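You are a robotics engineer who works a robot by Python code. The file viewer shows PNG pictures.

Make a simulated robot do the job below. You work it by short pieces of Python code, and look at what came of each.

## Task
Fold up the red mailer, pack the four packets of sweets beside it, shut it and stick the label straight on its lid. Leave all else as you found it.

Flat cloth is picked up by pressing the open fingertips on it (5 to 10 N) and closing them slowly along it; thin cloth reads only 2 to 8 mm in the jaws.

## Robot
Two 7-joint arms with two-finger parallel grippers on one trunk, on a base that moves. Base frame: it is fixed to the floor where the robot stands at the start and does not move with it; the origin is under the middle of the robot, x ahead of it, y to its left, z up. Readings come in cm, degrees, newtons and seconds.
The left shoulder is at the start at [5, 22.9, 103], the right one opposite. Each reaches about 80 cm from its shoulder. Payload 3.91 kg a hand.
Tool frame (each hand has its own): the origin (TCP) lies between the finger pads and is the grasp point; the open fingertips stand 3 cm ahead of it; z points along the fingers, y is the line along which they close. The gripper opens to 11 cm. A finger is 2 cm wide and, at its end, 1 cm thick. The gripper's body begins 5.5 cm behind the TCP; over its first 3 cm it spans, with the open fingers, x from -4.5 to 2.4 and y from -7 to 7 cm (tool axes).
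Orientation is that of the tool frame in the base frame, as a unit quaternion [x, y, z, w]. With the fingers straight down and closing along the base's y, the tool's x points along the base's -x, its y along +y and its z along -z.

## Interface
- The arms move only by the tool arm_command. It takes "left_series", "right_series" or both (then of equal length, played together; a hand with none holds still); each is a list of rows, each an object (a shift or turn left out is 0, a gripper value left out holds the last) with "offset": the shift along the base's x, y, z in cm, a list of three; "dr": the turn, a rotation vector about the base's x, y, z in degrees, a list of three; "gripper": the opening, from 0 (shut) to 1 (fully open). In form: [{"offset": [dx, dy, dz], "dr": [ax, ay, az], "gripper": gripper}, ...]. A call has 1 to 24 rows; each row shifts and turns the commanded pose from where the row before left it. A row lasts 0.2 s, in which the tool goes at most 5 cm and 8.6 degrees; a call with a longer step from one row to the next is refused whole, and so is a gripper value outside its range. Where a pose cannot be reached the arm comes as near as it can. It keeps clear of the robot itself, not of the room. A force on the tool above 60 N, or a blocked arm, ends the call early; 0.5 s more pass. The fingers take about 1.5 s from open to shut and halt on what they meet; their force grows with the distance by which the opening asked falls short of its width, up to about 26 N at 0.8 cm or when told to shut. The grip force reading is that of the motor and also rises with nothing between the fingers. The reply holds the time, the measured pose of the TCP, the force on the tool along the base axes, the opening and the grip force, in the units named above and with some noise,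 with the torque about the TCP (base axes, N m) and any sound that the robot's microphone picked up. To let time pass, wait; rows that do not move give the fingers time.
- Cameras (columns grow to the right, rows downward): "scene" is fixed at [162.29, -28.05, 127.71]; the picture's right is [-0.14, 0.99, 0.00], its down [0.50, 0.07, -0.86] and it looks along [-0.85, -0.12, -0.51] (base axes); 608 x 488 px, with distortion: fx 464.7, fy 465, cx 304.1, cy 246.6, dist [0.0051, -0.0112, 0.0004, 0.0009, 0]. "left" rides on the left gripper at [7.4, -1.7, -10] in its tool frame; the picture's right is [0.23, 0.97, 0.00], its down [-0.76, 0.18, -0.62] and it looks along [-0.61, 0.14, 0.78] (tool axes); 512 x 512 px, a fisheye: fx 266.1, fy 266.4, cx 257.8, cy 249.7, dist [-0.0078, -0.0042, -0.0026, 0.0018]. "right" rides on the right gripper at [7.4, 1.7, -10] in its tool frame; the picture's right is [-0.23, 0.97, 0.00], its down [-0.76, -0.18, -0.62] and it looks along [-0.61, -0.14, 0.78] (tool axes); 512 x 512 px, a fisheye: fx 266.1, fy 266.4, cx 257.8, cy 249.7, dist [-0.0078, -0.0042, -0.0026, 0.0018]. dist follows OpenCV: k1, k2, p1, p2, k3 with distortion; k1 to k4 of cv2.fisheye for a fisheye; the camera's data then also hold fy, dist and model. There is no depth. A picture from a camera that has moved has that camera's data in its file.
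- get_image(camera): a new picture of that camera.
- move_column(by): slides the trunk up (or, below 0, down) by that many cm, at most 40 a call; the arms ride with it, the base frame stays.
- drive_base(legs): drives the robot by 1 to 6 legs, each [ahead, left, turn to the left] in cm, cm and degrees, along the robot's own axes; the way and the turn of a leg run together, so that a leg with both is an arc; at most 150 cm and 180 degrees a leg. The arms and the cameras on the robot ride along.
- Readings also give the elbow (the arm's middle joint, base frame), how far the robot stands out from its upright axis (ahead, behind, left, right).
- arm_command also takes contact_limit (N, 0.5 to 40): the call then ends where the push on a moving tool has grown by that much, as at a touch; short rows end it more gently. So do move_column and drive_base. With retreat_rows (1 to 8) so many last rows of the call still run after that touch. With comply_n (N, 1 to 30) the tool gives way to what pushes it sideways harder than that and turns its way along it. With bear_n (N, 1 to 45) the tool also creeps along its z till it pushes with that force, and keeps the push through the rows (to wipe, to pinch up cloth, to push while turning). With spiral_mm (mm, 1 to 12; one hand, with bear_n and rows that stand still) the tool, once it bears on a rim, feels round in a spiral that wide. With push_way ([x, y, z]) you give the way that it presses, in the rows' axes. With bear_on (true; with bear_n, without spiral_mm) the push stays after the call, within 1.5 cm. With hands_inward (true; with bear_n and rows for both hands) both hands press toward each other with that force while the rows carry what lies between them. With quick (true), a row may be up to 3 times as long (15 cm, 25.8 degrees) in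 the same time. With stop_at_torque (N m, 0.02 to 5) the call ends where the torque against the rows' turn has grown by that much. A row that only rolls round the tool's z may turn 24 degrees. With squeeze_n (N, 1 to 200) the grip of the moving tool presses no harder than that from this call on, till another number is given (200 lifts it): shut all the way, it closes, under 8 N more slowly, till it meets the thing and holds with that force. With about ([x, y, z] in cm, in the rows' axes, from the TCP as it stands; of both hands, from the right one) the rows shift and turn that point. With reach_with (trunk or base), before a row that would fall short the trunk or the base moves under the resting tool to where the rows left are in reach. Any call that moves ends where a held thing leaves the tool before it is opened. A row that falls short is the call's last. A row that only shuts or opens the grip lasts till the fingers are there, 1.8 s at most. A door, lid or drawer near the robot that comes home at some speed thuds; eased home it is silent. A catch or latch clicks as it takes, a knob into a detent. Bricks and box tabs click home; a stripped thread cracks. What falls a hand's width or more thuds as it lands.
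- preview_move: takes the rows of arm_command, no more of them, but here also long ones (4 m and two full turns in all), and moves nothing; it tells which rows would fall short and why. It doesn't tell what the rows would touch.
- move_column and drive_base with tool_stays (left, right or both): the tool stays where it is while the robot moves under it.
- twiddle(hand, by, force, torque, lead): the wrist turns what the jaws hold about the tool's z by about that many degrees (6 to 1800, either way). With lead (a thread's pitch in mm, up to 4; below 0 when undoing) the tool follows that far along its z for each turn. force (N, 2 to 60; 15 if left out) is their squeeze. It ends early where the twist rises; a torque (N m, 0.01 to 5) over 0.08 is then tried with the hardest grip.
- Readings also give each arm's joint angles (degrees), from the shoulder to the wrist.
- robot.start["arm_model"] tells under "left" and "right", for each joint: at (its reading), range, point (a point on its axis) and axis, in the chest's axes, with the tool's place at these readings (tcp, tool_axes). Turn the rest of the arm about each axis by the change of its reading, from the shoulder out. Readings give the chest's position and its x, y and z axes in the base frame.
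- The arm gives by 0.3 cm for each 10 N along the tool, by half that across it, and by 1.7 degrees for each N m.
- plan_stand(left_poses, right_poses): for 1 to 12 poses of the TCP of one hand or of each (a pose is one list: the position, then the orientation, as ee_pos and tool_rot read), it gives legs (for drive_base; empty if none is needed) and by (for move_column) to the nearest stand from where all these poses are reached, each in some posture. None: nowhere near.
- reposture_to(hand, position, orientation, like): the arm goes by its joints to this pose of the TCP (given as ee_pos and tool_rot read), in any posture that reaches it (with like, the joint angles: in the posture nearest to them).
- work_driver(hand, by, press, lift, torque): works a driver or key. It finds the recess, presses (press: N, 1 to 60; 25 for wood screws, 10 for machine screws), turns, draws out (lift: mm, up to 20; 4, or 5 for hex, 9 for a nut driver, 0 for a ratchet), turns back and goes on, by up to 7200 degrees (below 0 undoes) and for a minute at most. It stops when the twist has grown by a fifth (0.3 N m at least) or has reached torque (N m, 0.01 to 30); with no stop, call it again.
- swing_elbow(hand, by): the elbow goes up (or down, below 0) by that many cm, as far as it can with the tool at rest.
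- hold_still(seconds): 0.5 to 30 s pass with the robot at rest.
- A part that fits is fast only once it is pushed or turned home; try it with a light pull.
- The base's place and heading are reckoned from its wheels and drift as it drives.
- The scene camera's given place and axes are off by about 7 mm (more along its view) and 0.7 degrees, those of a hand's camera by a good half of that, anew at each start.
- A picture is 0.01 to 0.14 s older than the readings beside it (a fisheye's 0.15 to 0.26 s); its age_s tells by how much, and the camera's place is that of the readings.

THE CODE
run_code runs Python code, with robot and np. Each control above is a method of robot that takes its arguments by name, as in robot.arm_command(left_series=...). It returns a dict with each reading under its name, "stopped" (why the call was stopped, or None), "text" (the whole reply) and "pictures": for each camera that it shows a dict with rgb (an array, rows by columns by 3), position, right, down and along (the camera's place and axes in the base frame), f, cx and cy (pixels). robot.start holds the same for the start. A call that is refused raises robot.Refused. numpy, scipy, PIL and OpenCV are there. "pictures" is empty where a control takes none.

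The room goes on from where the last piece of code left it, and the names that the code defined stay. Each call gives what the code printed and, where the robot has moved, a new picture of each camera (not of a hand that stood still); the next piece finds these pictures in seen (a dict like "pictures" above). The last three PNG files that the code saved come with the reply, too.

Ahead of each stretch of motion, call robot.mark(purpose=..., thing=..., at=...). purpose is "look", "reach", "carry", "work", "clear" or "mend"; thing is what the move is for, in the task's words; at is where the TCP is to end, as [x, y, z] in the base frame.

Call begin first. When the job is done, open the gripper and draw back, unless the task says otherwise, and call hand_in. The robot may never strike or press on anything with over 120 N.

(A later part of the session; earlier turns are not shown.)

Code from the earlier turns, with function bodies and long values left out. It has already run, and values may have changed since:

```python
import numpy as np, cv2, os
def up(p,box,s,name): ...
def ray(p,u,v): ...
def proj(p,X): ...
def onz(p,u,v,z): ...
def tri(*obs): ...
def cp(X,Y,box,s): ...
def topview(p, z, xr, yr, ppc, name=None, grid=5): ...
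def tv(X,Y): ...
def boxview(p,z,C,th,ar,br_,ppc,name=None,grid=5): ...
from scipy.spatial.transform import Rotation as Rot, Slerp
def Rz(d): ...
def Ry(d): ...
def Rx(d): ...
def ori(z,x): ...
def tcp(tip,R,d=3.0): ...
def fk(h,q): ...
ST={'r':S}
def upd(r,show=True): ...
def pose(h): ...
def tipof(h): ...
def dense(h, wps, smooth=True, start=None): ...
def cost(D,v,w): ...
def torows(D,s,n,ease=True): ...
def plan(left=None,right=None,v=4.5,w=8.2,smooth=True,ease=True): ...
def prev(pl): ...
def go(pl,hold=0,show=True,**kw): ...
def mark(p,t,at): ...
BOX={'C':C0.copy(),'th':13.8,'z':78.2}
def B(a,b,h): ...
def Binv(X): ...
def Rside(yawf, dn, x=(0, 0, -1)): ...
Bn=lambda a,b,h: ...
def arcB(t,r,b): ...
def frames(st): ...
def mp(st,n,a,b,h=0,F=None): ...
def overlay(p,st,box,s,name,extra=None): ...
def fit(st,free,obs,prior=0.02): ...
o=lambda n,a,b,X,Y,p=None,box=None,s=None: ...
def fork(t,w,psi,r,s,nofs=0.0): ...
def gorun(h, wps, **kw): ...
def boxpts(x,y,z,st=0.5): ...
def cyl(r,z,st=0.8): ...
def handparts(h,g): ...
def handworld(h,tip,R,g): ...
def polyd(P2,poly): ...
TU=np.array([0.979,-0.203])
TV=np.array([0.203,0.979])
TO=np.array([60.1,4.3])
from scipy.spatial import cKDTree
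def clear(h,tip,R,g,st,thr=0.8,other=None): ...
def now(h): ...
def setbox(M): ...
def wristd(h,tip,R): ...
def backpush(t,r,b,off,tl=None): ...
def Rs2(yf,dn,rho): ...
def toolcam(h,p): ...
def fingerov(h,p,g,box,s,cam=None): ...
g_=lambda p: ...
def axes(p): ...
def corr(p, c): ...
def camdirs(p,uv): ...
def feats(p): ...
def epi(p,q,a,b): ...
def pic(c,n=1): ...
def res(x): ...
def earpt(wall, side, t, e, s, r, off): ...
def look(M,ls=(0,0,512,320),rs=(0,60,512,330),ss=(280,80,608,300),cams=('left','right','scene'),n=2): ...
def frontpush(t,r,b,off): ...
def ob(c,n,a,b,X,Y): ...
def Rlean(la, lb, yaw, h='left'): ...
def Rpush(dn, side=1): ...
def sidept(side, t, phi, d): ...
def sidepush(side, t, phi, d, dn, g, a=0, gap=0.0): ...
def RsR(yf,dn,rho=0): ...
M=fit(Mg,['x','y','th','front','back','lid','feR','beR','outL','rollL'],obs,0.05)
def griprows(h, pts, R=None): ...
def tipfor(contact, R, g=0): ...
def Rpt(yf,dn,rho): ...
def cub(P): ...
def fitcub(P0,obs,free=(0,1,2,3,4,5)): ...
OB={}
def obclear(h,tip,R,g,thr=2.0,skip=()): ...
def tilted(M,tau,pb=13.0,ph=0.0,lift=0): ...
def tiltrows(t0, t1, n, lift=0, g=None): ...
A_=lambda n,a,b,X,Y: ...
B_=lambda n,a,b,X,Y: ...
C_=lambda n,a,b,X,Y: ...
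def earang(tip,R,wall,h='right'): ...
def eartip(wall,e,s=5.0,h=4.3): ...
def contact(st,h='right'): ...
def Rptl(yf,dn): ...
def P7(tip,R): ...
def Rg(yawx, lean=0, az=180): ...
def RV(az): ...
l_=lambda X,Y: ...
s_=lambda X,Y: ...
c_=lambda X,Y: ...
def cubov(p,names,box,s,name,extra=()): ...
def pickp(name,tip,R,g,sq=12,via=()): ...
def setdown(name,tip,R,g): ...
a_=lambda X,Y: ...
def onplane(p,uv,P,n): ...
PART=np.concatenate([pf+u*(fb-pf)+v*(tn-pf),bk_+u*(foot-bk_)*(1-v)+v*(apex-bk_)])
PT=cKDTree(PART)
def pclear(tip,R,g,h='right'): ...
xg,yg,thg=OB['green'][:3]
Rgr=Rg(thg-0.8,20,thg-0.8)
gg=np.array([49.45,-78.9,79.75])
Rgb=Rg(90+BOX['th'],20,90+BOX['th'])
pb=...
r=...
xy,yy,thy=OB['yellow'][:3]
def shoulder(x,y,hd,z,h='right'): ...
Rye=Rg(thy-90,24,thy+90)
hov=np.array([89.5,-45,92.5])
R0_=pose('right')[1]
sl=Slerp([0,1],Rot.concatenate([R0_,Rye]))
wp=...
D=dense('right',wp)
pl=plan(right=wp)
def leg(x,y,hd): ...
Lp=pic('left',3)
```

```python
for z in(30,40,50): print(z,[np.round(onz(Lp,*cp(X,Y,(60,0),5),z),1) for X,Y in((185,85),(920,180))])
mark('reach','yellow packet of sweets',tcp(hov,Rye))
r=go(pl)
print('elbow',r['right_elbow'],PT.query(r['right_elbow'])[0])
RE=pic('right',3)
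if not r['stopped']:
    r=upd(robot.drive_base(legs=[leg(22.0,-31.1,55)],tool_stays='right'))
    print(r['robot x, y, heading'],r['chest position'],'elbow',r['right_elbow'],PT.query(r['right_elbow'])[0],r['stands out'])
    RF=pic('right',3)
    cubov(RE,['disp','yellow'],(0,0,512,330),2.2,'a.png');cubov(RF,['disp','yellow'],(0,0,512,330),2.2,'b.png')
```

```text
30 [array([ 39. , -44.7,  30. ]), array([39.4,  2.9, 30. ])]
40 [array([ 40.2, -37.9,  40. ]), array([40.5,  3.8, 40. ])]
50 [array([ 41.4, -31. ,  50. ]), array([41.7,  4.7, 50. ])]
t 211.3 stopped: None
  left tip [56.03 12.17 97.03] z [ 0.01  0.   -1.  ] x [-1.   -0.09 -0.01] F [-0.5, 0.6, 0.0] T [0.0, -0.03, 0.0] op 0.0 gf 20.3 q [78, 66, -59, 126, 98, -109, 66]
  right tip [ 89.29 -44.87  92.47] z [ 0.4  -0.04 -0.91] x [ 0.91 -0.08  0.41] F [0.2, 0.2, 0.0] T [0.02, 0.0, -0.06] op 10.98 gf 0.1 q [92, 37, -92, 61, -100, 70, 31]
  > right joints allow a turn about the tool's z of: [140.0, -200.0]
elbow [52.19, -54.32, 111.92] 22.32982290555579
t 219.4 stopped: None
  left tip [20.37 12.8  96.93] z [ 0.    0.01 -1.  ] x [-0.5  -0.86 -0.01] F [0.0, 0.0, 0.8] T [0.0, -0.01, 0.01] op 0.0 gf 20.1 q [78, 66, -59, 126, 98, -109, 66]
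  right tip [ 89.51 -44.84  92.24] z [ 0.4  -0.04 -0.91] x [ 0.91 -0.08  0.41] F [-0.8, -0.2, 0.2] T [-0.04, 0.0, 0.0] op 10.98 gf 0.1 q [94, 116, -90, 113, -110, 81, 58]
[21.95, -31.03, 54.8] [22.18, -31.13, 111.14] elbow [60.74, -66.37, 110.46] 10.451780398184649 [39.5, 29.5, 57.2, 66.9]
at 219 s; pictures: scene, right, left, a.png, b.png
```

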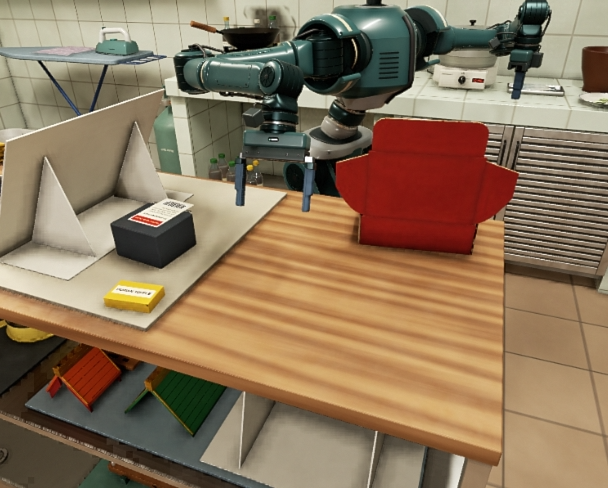

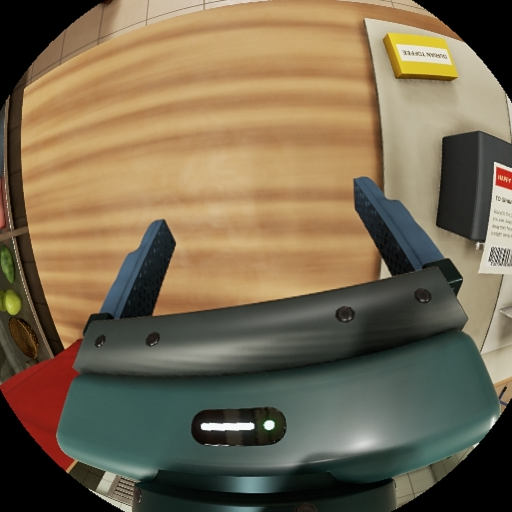

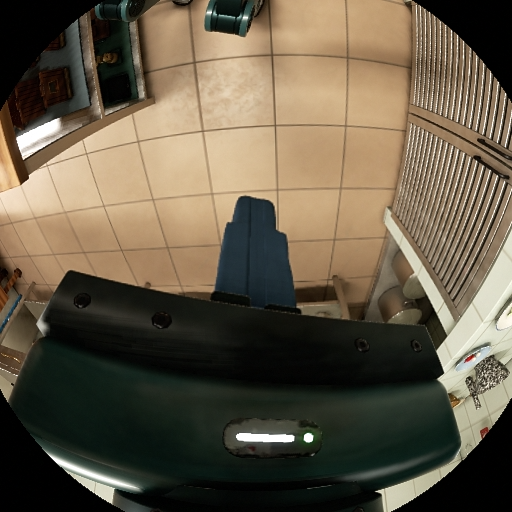

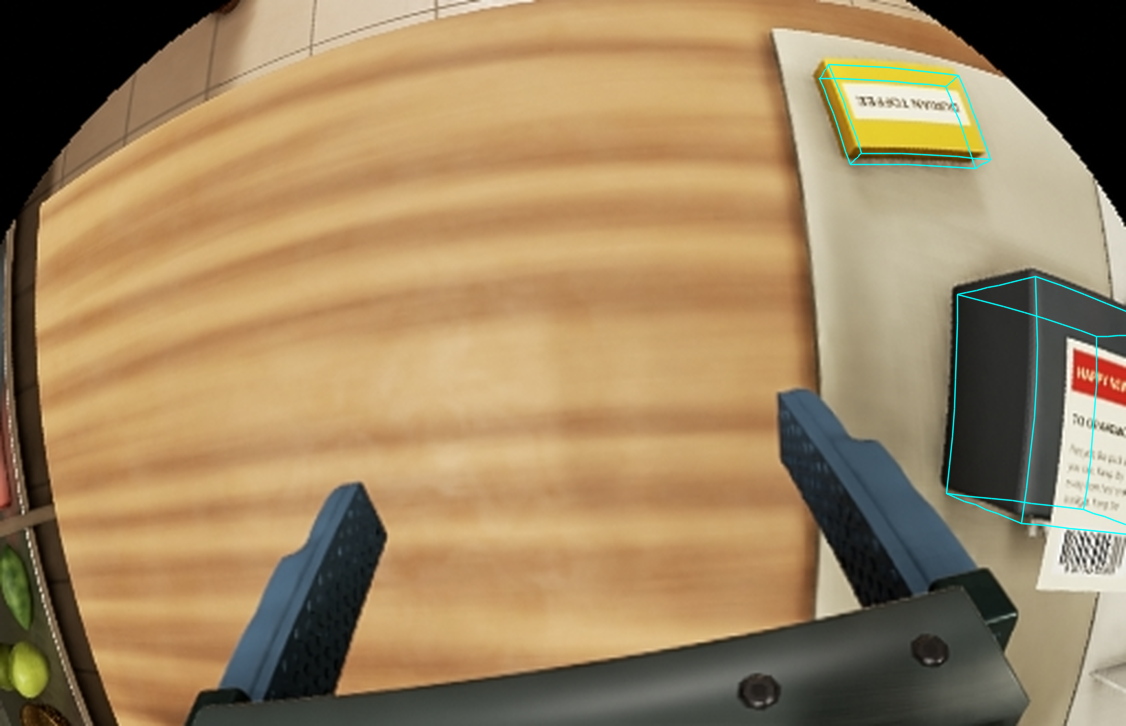

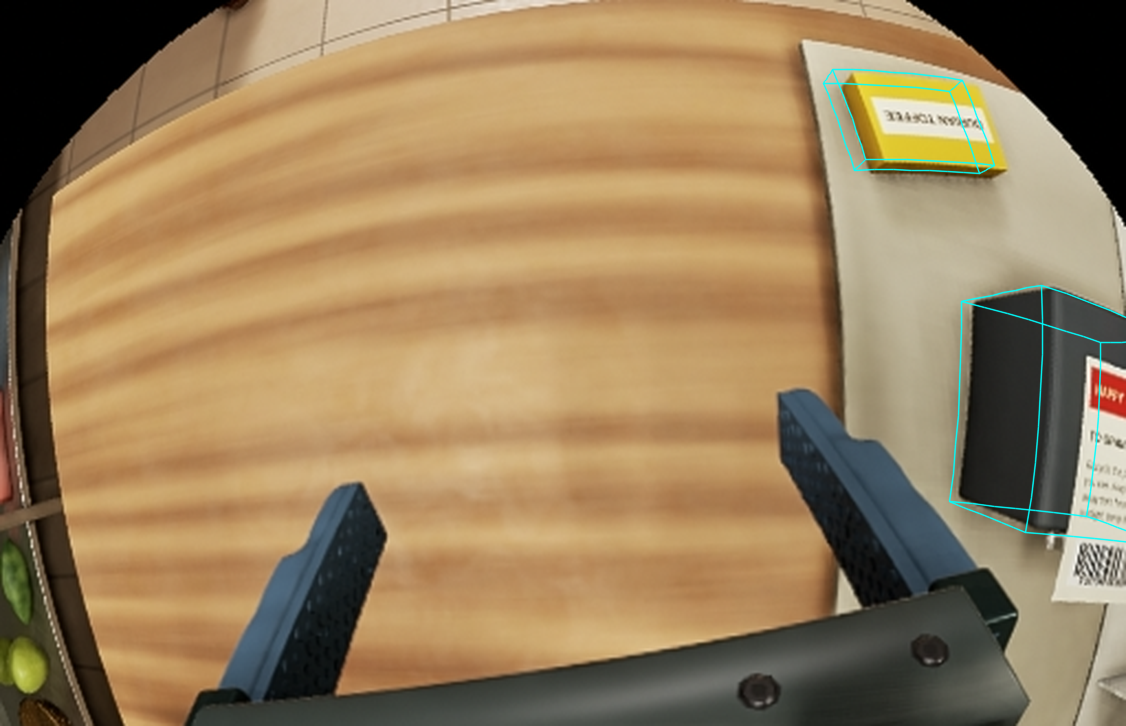

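```python
def rigid2(A,Bq):
    A=np.array(A)[:,:2];Bq=np.array(Bq)[:,:2];ca,cb=A.mean(0),Bq.mean(0);H=(A-ca).T@(Bq-cb);t=np.degrees(np.arctan2(H[0,1]-H[1,0],H[0,0]+H[1,1]))
    Rm=Rz(t).as_matrix()[:2,:2];d=cb-Rm@ca;print('turn',round(t,2),'res',np.round(A@Rm.T+d-Bq,2).tolist());return t,np.r_[d,0]
pp=[((773,29),(803,41),79.05),((41,204),(53,195),78),((951,290),(973,303),79.1),((1037,590),(1053,600),86.3),((1067,338),(1087,355),86.3),((822,59),(853,72),81.1)]
A=[onz(RE,*cp(*a,(0,0),2.2),z) for a,b,z in pp];Bq=[onz(RF,*cp(*b,(0,0),2.2),z) for a,b,z in pp]
dt,dd=rigid2(A,Bq)
DR={'t':0.0,'d':np.zeros(3)}
def shiftworld(t,d):
    global PART,PT,TO,TU,TV
    f=lambda p:Rz(t).apply(np.r_[p[0],p[1],0])[:2]+d[:2]
    for k in OB: OB[k][:2]=f(OB[k]);OB[k][2]+=t
    M['x'],M['y']=map(float,f([M['x'],M['y']]));M['th']+=t;setbox(M)
    PART=Rz(t).apply(PART)+d;PT=cKDTree(PART);TO=f(TO);TU=Rz(t).apply(np.r_[TU,0])[:2];TV=Rz(t).apply(np.r_[TV,0])[:2]
    DR['d']=Rz(t).apply(DR['d'])+d;DR['t']+=t
_pic0=pic if 'pic0' not in globals() else pic0
pic0=_pic0
def pic(c,n=1):
    p=pic0(c,n)
    if c=='scene':
        p=dict(p);R=Rz(DR['t']);p['position']=R.apply(p['position'])+DR['d']
        for k in('right','down','along'): p[k]=R.apply(p[k])
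    return p
shiftworld(dt,dd); print(OB['yellow'],OB['disp'],PT.query(ST['r']['right_elbow'])[0])
cubov(RF,['disp','yellow'],(300,0,512,290),4,'b.png')
xy,yy,thy=OB['yellow'][:3];Rye=Rg(thy-90,24,thy+90);ty=np.array([xy+0.2,yy,79.75]);pry=ty-7.5*Rye.apply([0,0,1])+[0.8,0,0]
wp=[(np.array([98,-48,91.5]),Rye,11),(np.array([100.3,-59,88.8]),Rye,11),(pry,Rye,11)]
print([wristd('right',w[0],Rye) for w in wp],wristd('right',ty,Rye),[obclear('right',w[0],Rye,11,5,('yellow','purple')) for w in wp+[(ty,)]])
prev(plan(right=wp+[(ty,Rye,11)]))
```

```text
turn -0.85 res [[0.17, -0.09], [0.26, 0.46], [-0.12, -0.05], [-0.24, -0.13], [-0.12, -0.15], [0.06, -0.04]]
[101.24 -67.63  83.92   8.41   5.45   1.68  79.1 ] [ 84.07 -70.66 -19.26  10.79  11.52   7.12  79.1 ] 11.214460648897296
[45.8, 50.9, 53.6] 56.6 [[], [], [], ['body/disp 2.4']]
rows 10 | every row is in reach
at 219 s; pictures: scene, b.png
```

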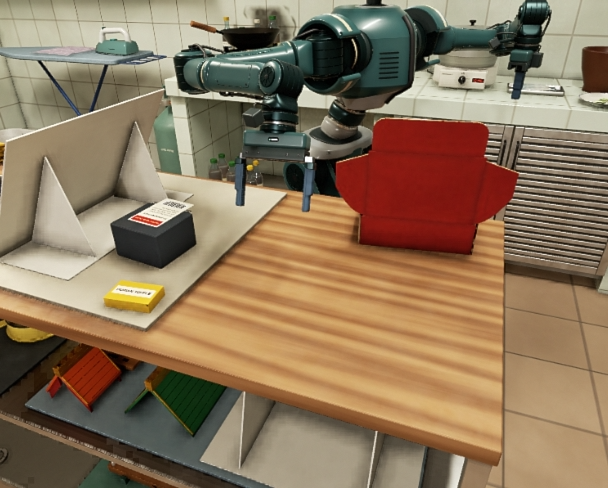

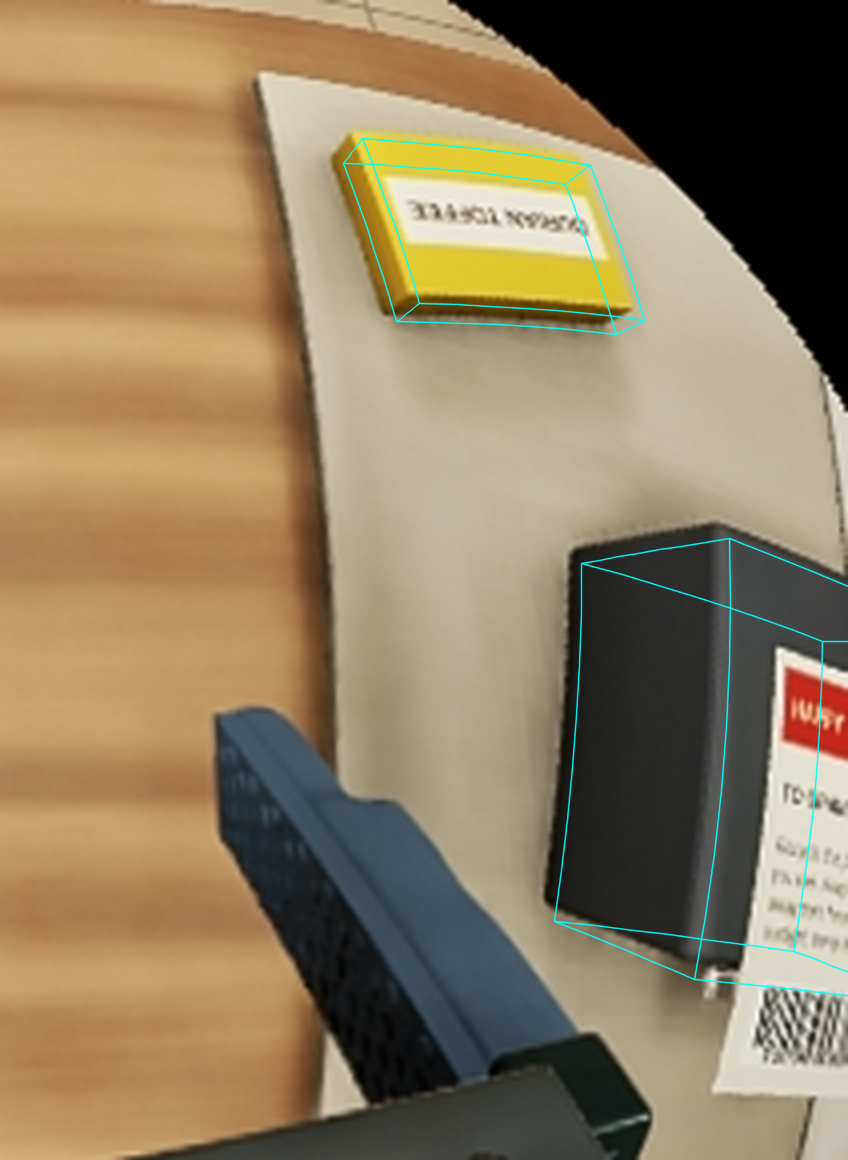

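```python
pry=ty-6*Rye.apply([0,0,1])+[1.5,0,0]
wp=[(np.array([99.5,-48.5,91]),Rye,11),(np.array([102,-59.5,87.8]),Rye,11),(pry,Rye,11)]
mark('reach','yellow packet of sweets',tcp(pry,Rye))
r=go(plan(right=wp,v=4.0))
print('elbow',r['right_elbow'],PT.query(r['right_elbow'])[0],r['chest position'])
RG=pic('right',3);cubov(RG,['disp','yellow'],(100,40,420,320),3.3,'b.png')
```

```text
t 221.7 stopped: None
  left tip [20.37 12.79 96.89] z [-0.    0.01 -1.  ] x [-0.5  -0.86 -0.  ] F [0.1, 0.4, -0.5] T [0.03, -0.01, -0.03] op 0.0 gf 20.3 q [77, 66, -59, 127, 97, -108, 66]
  right tip [100.52 -67.23  85.13] z [ 0.4  -0.04 -0.91] x [ 0.91 -0.09  0.41] F [0.4, 0.4, -0.2] T [-0.02, -0.01, 0.01] op 10.98 gf 0.1 q [99, 113, -105, 60, -93, 58, 9]
  > right joints allow a turn about the tool's z of: [160.0, -180.0]
elbow [61.73, -65.4, 109.48] 11.957448986738129 [22.23, -31.29, 111.56]
at 222 s; pictures: scene, right, b.png
```

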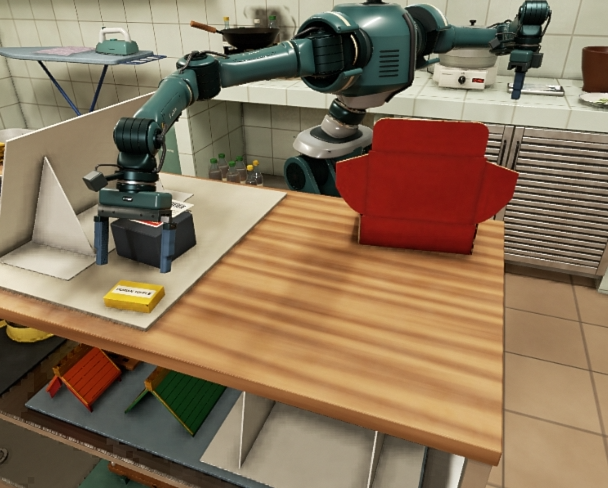

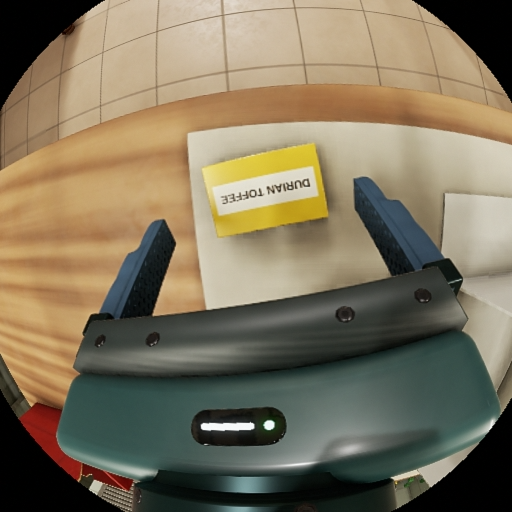

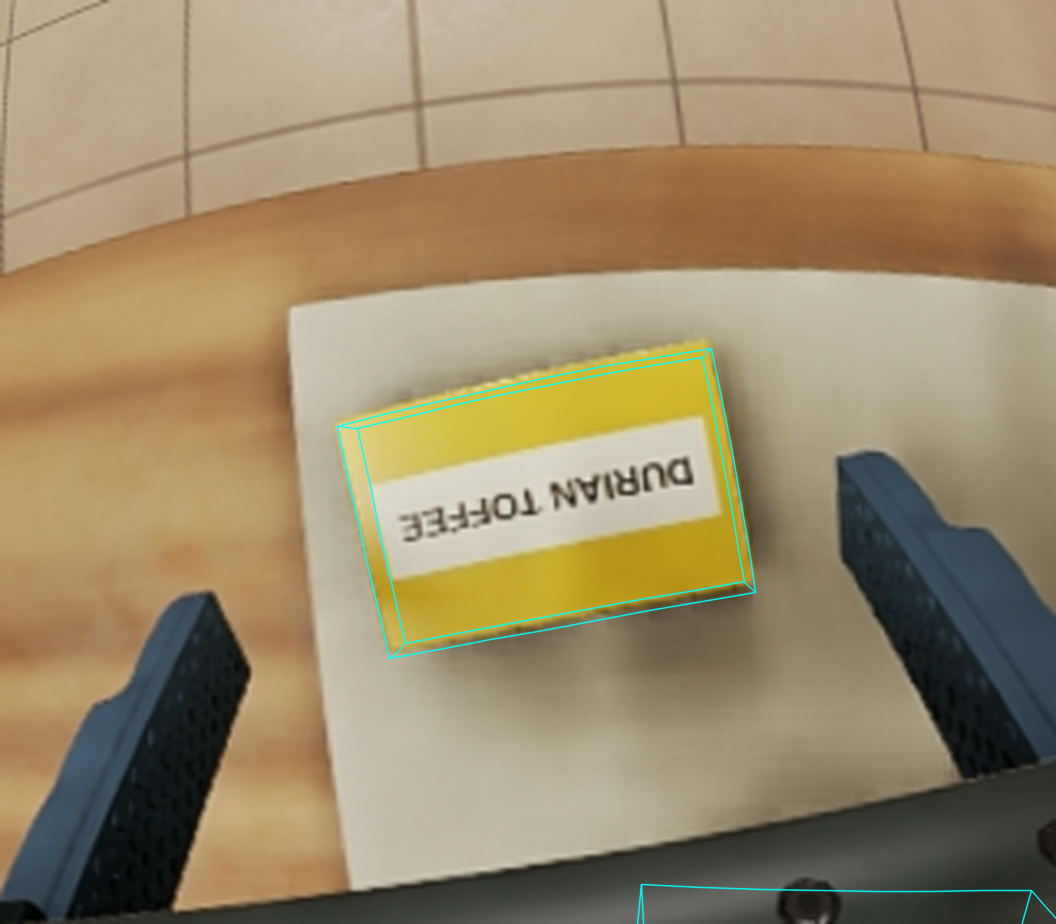

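```python
ty=np.array([101.8,-67.68,79.85])
r=pickp('yellow',ty,Rye,10.2,via=[(ty+[-0.5,0.05,2.0],Rye,10.6)])
if 8.0<r['right_opening']<8.9:
    dzy=tipof('right')[2]-79.08
    hov=np.array([86,-45.5,92.0])
    wp=[(ty+[-0.3,0.8,4.5],Rye),(np.array([102,-59,87.8]),Rye),(np.array([97.5,-48,91]),Rye),(np.array([89.5,-45.5,92.3]),Rye)]
    mark('carry','yellow packet of sweets',tcp(wp[-1][0],Rye))
    r=go(plan(right=wp,v=4.3))
    print('elbow',r['right_elbow'],PT.query(r['right_elbow'])[0],M['x'],M['y'],M['th'])
    RH=pic('right',3)
    S3=B(-46,0,0);print(S3,(S3[:2]-TO)@TU,leg(S3[0],S3[1],M['th']))
```

```text
t 223.8 stopped: None
  left tip [20.37 12.79 96.93] z [ 0.    0.01 -1.  ] x [-0.5  -0.86 -0.01] F [0.0, -0.2, 0.3] T [-0.01, -0.02, 0.0] op 0.0 gf 19.8 q [77, 66, -59, 127, 97, -108, 66]
  right tip [101.93 -67.71  79.88] z [ 0.4  -0.04 -0.91] x [ 0.91 -0.1   0.41] F [0.0, -0.6, 0.6] T [0.0, 0.01, -0.02] op 8.44 gf 10.0 q [105, 107, -123, 50, -83, 49, 5]
  > right joints allow a turn about the tool's z of: [170.0, -170.0]
t 226.0 stopped: None
  left tip [20.37 12.79 96.92] z [-0.    0.01 -1.  ] x [-0.5  -0.86 -0.  ] F [0.2, 0.1, -0.4] T [-0.02, 0.0, -0.03] op 0.0 gf 20.4 q [77, 66, -59, 127, 97, -108, 66]
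  right tip [ 89.31 -45.85  92.63] z [ 0.41 -0.05 -0.91] x [ 0.91 -0.1   0.41] F [0.1, 0.2, -0.7] T [0.02, -0.01, 0.01] op 8.44 gf 10.2 q [94, 117, -90, 113, -111, 81, 58]
  > right joints allow a turn about the tool's z of: [120.0, -230.0]
elbow [59.94, -66.77, 110.32] 10.603069792325517 68.96222564808325 -17.2153657023807 -4.254459040312972
[ 23.09 -13.8   78.22] -32.76382532717117 [8.767711351287817, 15.781365565147832, -59.05445904031297]
at 226 s; pictures: scene, right
```

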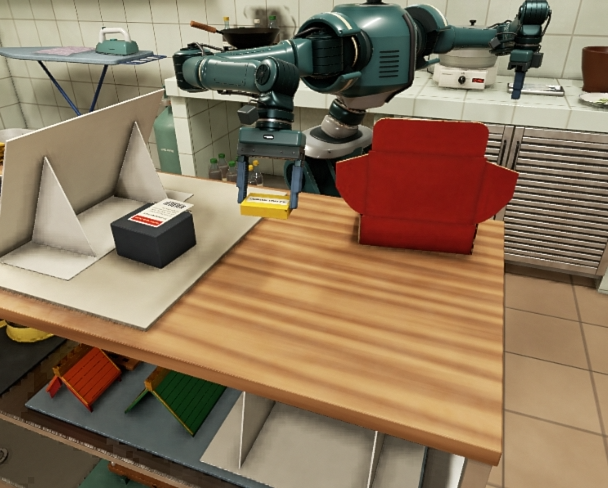

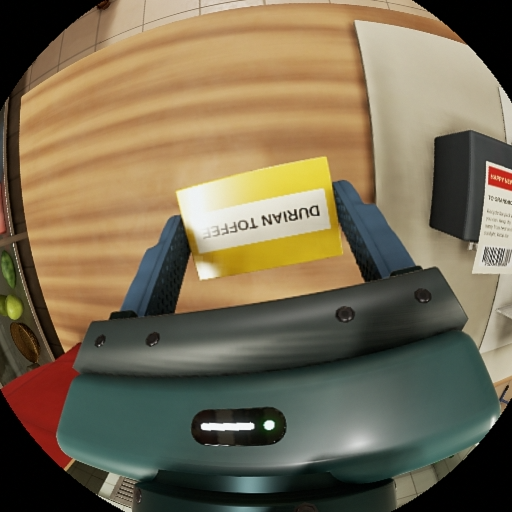

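```python
mark('carry','yellow packet of sweets',pose('right')[0])
r=upd(robot.drive_base(legs=[leg(S3[0],S3[1],M['th'])],tool_stays='right'))
print(r['robot x, y, heading'],r['chest position'],'elbow',r['right_elbow'])
RI=pic('right',3)
def drift(P,Q,z=78.0,xr=(84,116),yr=(-52,-8),ppc=8):
    out=[]
    for p in(P,Q):
        im=cv2.cvtColor(topview(p,z,xr,yr,ppc,None,0),cv2.COLOR_RGB2GRAY).astype(np.float32);out.append(im)
    return out
up(RH,(0,0,512,300),2.3,'a.png');up(RI,(0,0,512,300),2.3,'b.png')
V=look(M,ls=(0,60,200,400),cams=());LB=pic('left',3);overlay(g_(LB),M,(0,60,260,400),3,'c.png')
```

```text
t 234.8 stopped: None
  left tip [60.03 10.97 96.8 ] z [ 0.  0. -1.] x [-1.   -0.03 -0.  ] F [0.2, 0.0, -0.4] T [0.03, -0.01, 0.01] op 0.0 gf 20.5 q [78, 66, -60, 127, 97, -108, 66]
  right tip [ 90.06 -44.55  92.51] z [ 0.41 -0.04 -0.91] x [ 0.91 -0.08  0.41] F [0.5, 0.0, -0.3] T [0.0, 0.02, -0.04] op 8.44 gf 10.5 q [92, 35, -91, 62, -101, 70, 32]
[23.75, -13.76, -3.5] [23.68, -13.69, 111.33] elbow [52.78, -54.59, 112.22]
at 235 s; pictures: scene, right, left, a.png, b.png, c.png
```

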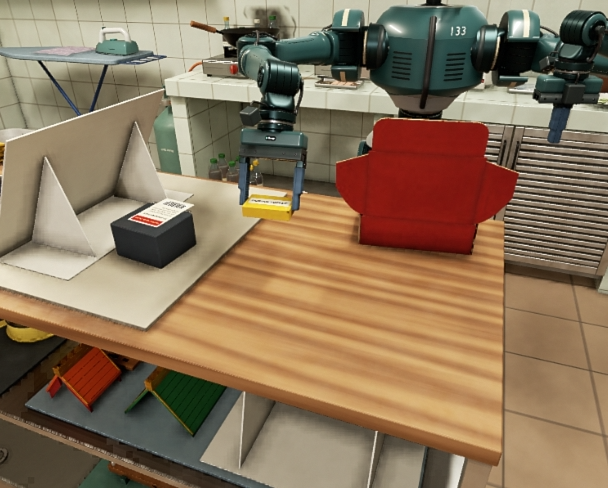

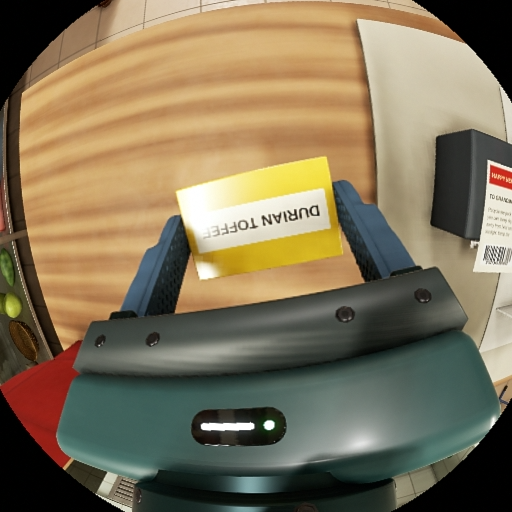

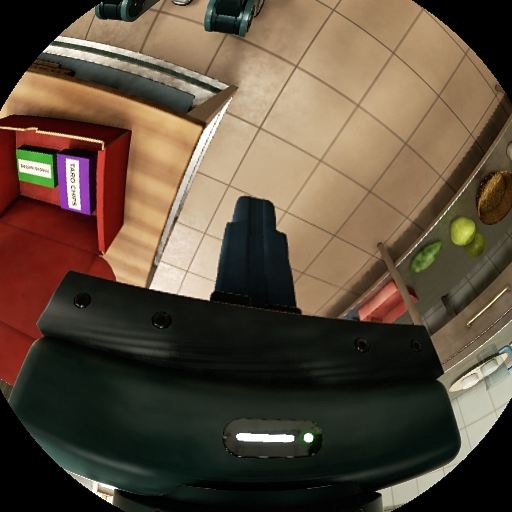

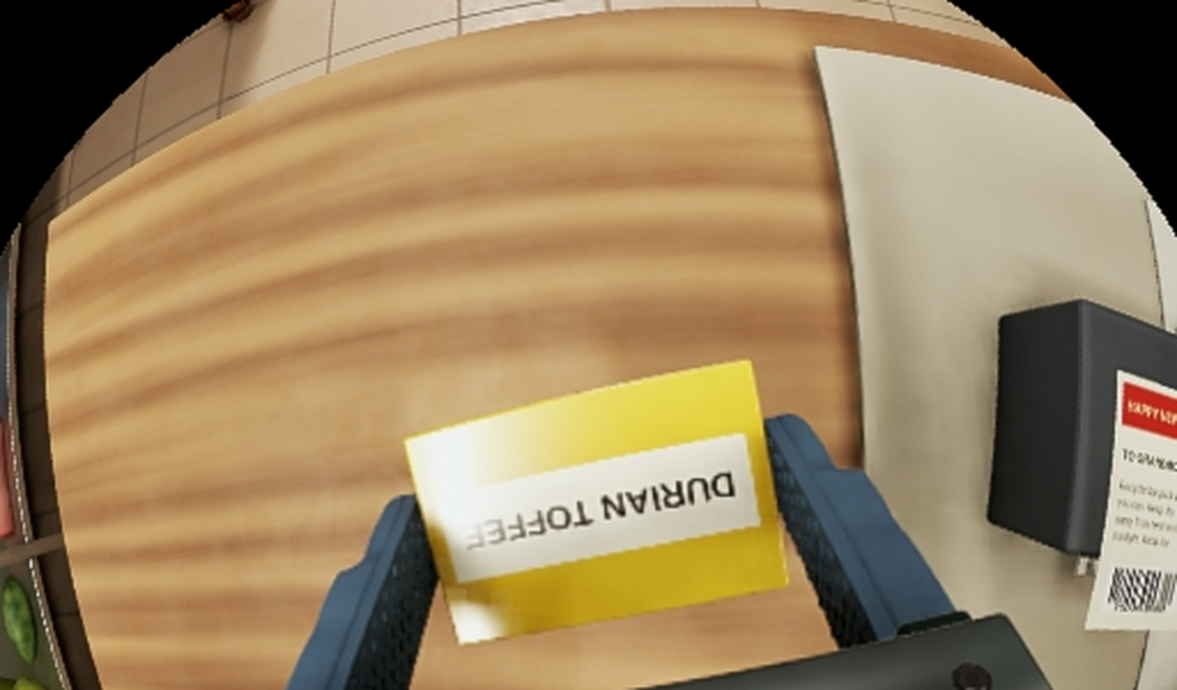

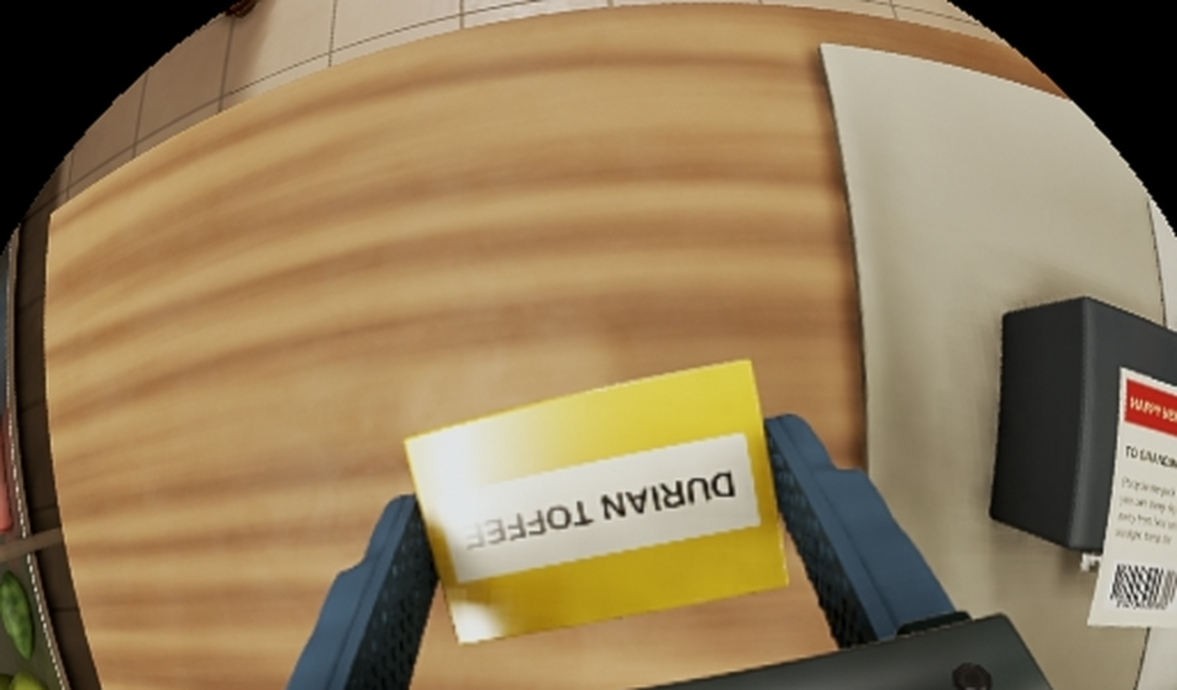

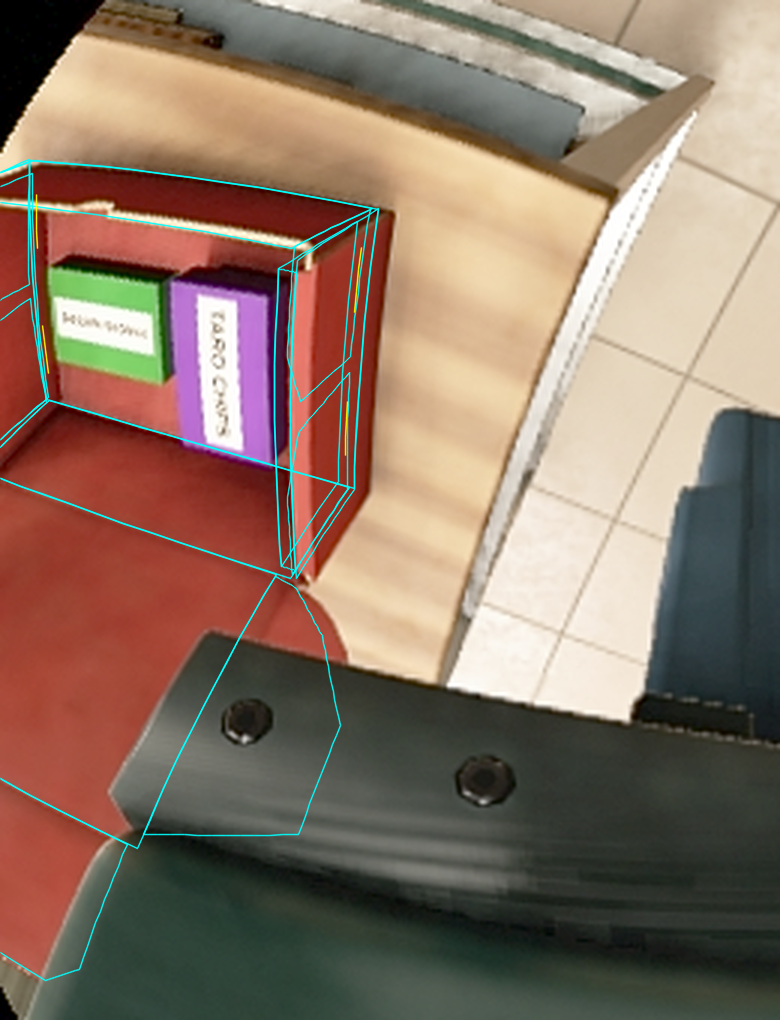

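```python
pp=[((815,46),(820,43),79.05),((49,222),(50,213),78),((999,317),(1003,314),79.1),((987,518),(990,513),79.1),((1085,629),(1088,625),86.3),((1117,370),(1120,368),86.3)]
A=[onz(RH,*cp(*a,(0,0),2.3),z) for a,b,z in pp];Bq=[onz(RI,*cp(*b,(0,0),2.3),z) for a,b,z in pp]
dt,dd=rigid2(A,Bq);shiftworld(dt,dd);print(M['x'],M['y'],M['th'],DR)
overlay(g_(LB),M,(0,90,170,380),3.8,'a.png');SB=pic('scene',6);overlay(SB,M,(320,105,530,265),5.5,'c.png')
```

```text
turn 0.52 res [[0.12, -0.02], [0.05, 0.08], [0.02, 0.02], [-0.12, 0.04], [-0.12, -0.03], [0.05, -0.11]]
69.75242228218858 -16.09774124974672 -3.7334953613229906 {'t': np.float64(-0.33349536132299074), 'd': array([1.02, 0.68, 0.  ])}
at 235 s; pictures: a.png, c.png
```

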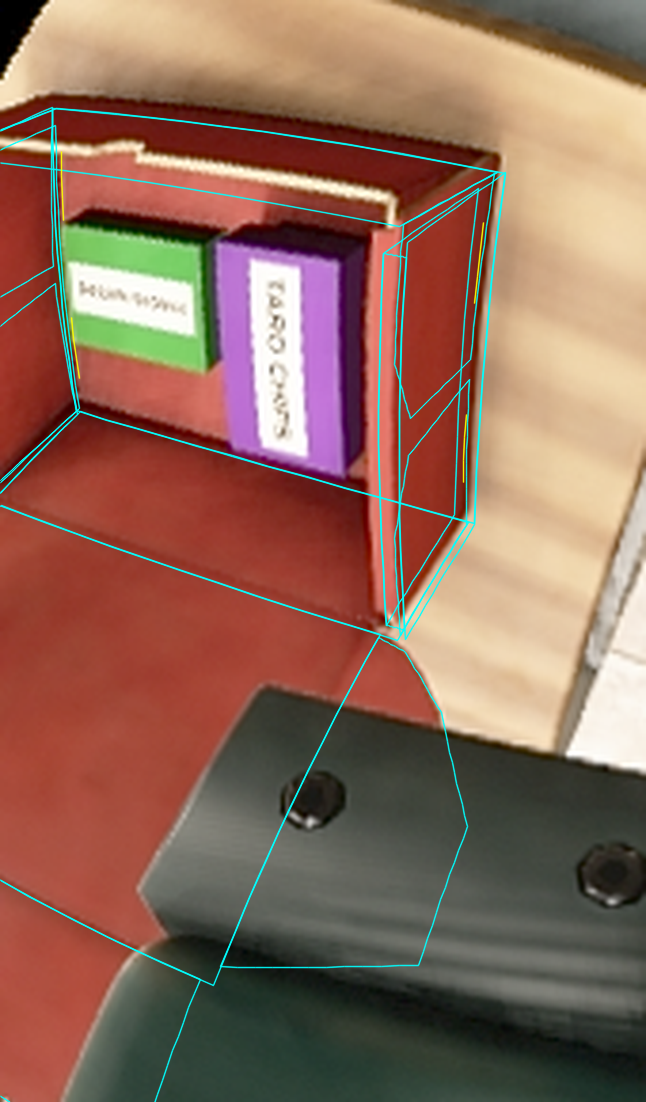

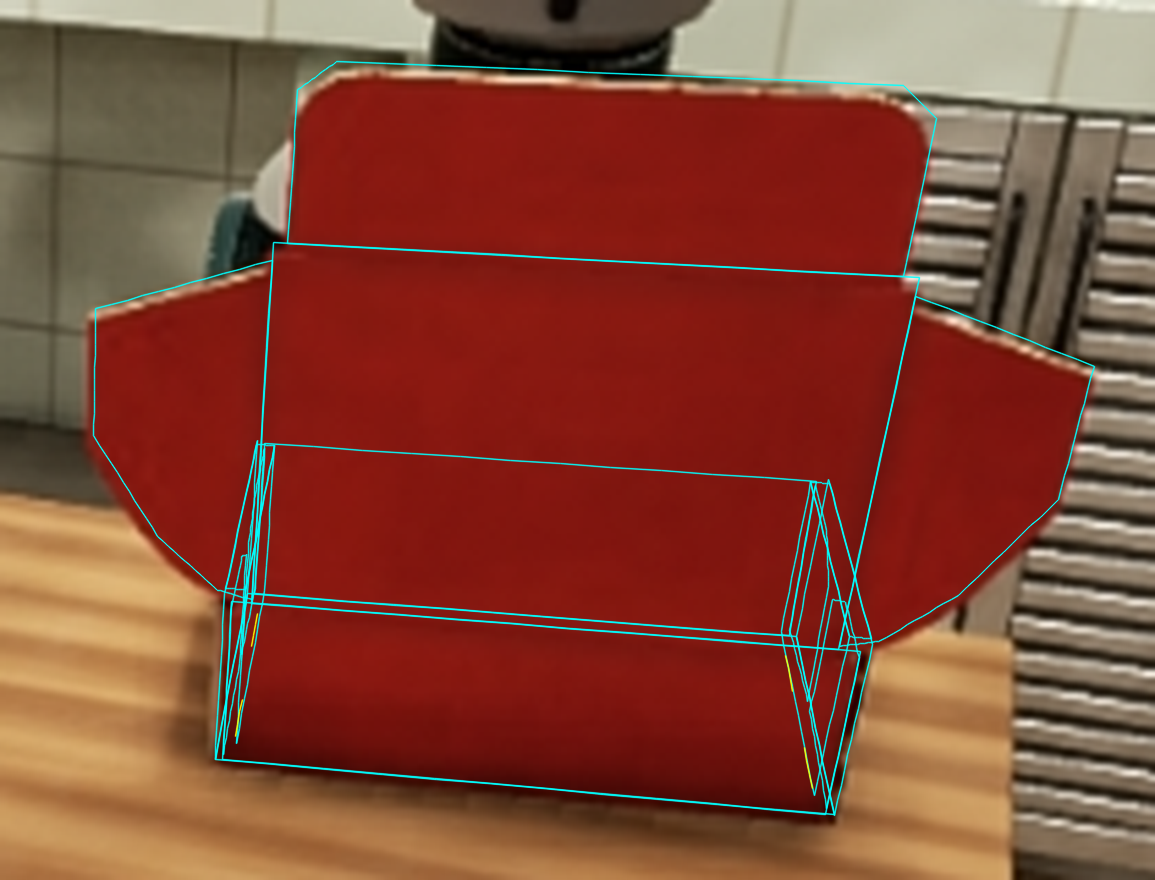

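```python
Mo=dict(M);Mo.update(x=68.83,y=-16.38,th=-3.4)
overlay(g_(Lp),Mo,(0,90,230,290),4.5,'a.png');overlay(g_(LB),M,(0,90,230,290),4.5,'b.png')
```

```text
at 235 s; pictures: a.png, b.png
```

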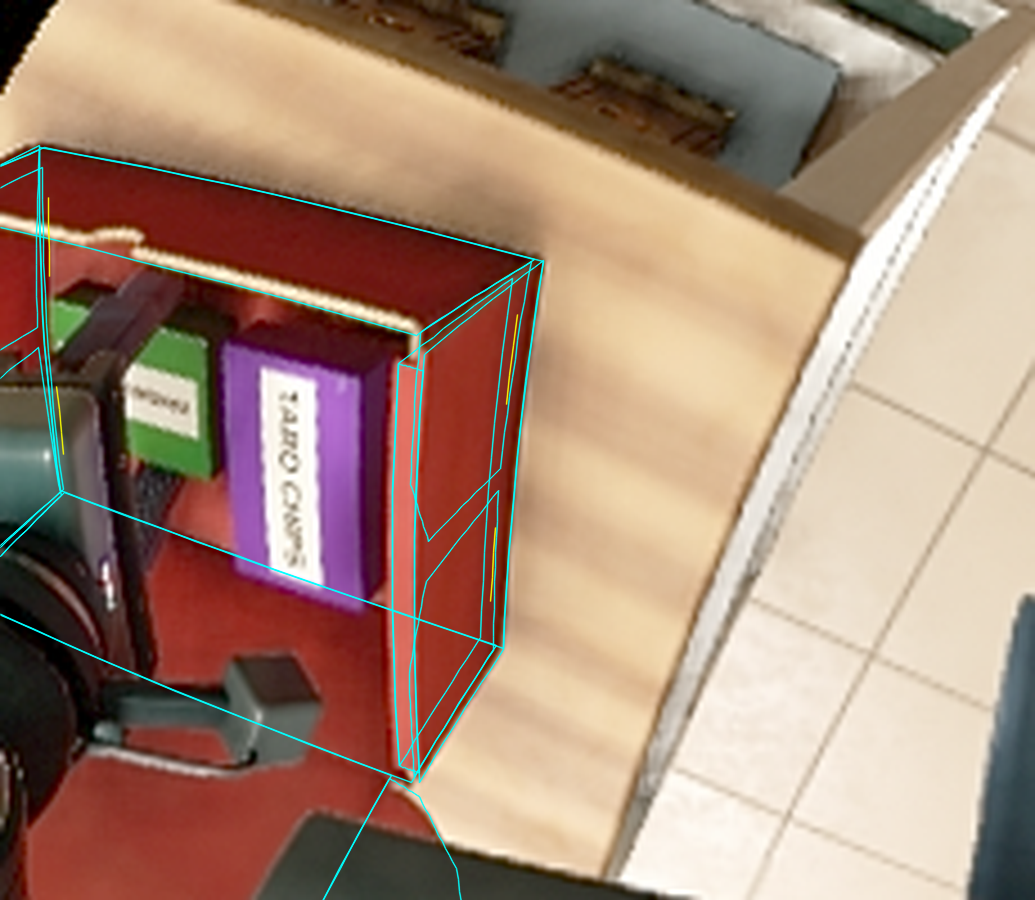

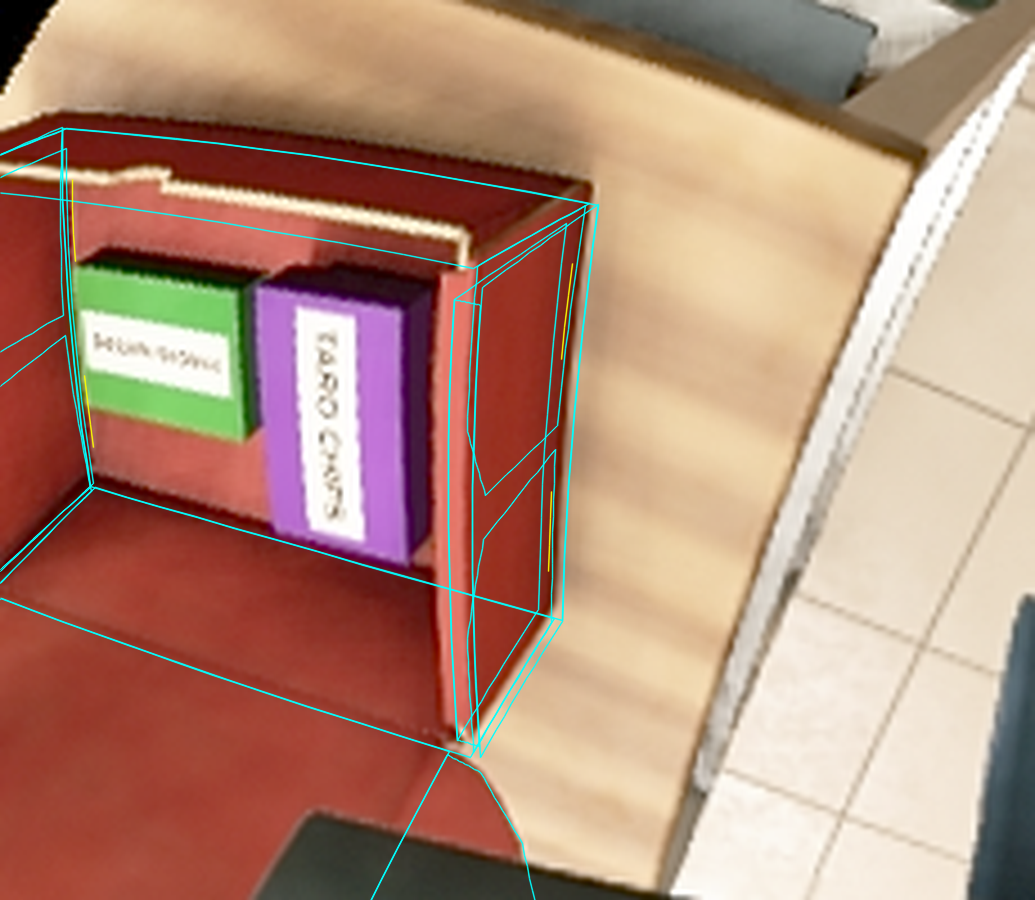

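```python
pl_1=[((543,260),(593,184),78),((418,328),(467,233),85.3),((852,261),(915,170),78),((133,250),(162,185),85.3),((224,343),(257,283),82.4),((363,611),(410,565),82.4),((40,145),(63,113),78)]
pr_1=[((773,29),(820,43),79.05),((41,204),(50,213),78),((1037,590),(1088,625),86.3),((1067,338),(1120,368),86.3),((951,290),(1003,314),79.1)]
A=[onz(Lp,*cp(*a,(0,90),4.5),z) for a,b,z in pl_1]+[onz(RE,*cp(*a,(0,0),2.2),z) for a,b,z in pr_1]
Bq=[onz(LB,*cp(*b,(0,90),4.5),z) for a,b,z in pl_1]+[onz(RI,*cp(*b,(0,0),2.3),z) for a,b,z in pr_1]
tt,td=rigid2(A,Bq)
dt=tt-DR['t'];dd=td-Rz(dt).apply(DR['d']);shiftworld(dt,dd);print(M['x'],M['y'],M['th'],DR)
overlay(g_(LB),M,(0,90,230,290),4.5,'b.png')
Ryb=Rg(BOX['th'],24,180+BOX['th'])
pb=B(0.5,-3.5,dzy+0.12+2.08)
wp=[(np.array([79,-45.5,92.3]),Ryb),(B(0.5,-24.5,12.8),Ryb),(B(-1.2,-13,11.3),Ryb),(B(-0.3,-4.8,10.0),Ryb),(B(0.4,-3.5,6.5),Ryb),(pb+[0,0,0.8],Ryb)]
D=dense('right',wp)
print([(i,c) for i in list(range(0,600,20))+[599] for c in [clear('right',D[0][i]+D[1][i].apply([0,0,3]),D[1][i],8.45,M,thr=2.5 if i<480 else 1.2,other=now('left'))] if c])
print([np.round(Binv(D[0][i]+D[1][i].apply([0,0,3])),1).tolist() for i in range(360,600,20)])
pl=plan(right=wp,v=4.3);prev(pl)
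```

```text
turn -0.4 res [[0.05, -0.0], [0.1, 0.02], [-0.09, 0.16], [-0.04, -0.07], [0.08, -0.04], [0.01, -0.11], [-0.07, -0.29], [0.14, -0.13], [0.46, 0.66], [-0.32, -0.05], [-0.14, -0.21], [-0.18, 0.07]]
69.18802918532633 -16.328847870290897 -3.8045116530688876 {'t': np.float64(-0.4045116530688877), 'd': array([0.48, 0.54, 0.  ])}
[(599, ['f+/inR 1.2'])]
[[-0.7, -18.4, 12.0], [-0.9, -16.5, 11.8], [-1.1, -14.7, 11.5], [-1.2, -13.0, 11.3], [-1.2, -11.2, 11.1], [-1.1, -9.3, 10.9], [-0.9, -7.5, 10.7], [-0.6, -5.9, 10.4], [-0.3, -4.8, 10.0], [0.0, -4.0, 8.9], [0.3, -3.5, 7.0], [0.5, -3.5, 5.4]]
rows 13 | every row is in reach
at 235 s; pictures: scene, b.png
```

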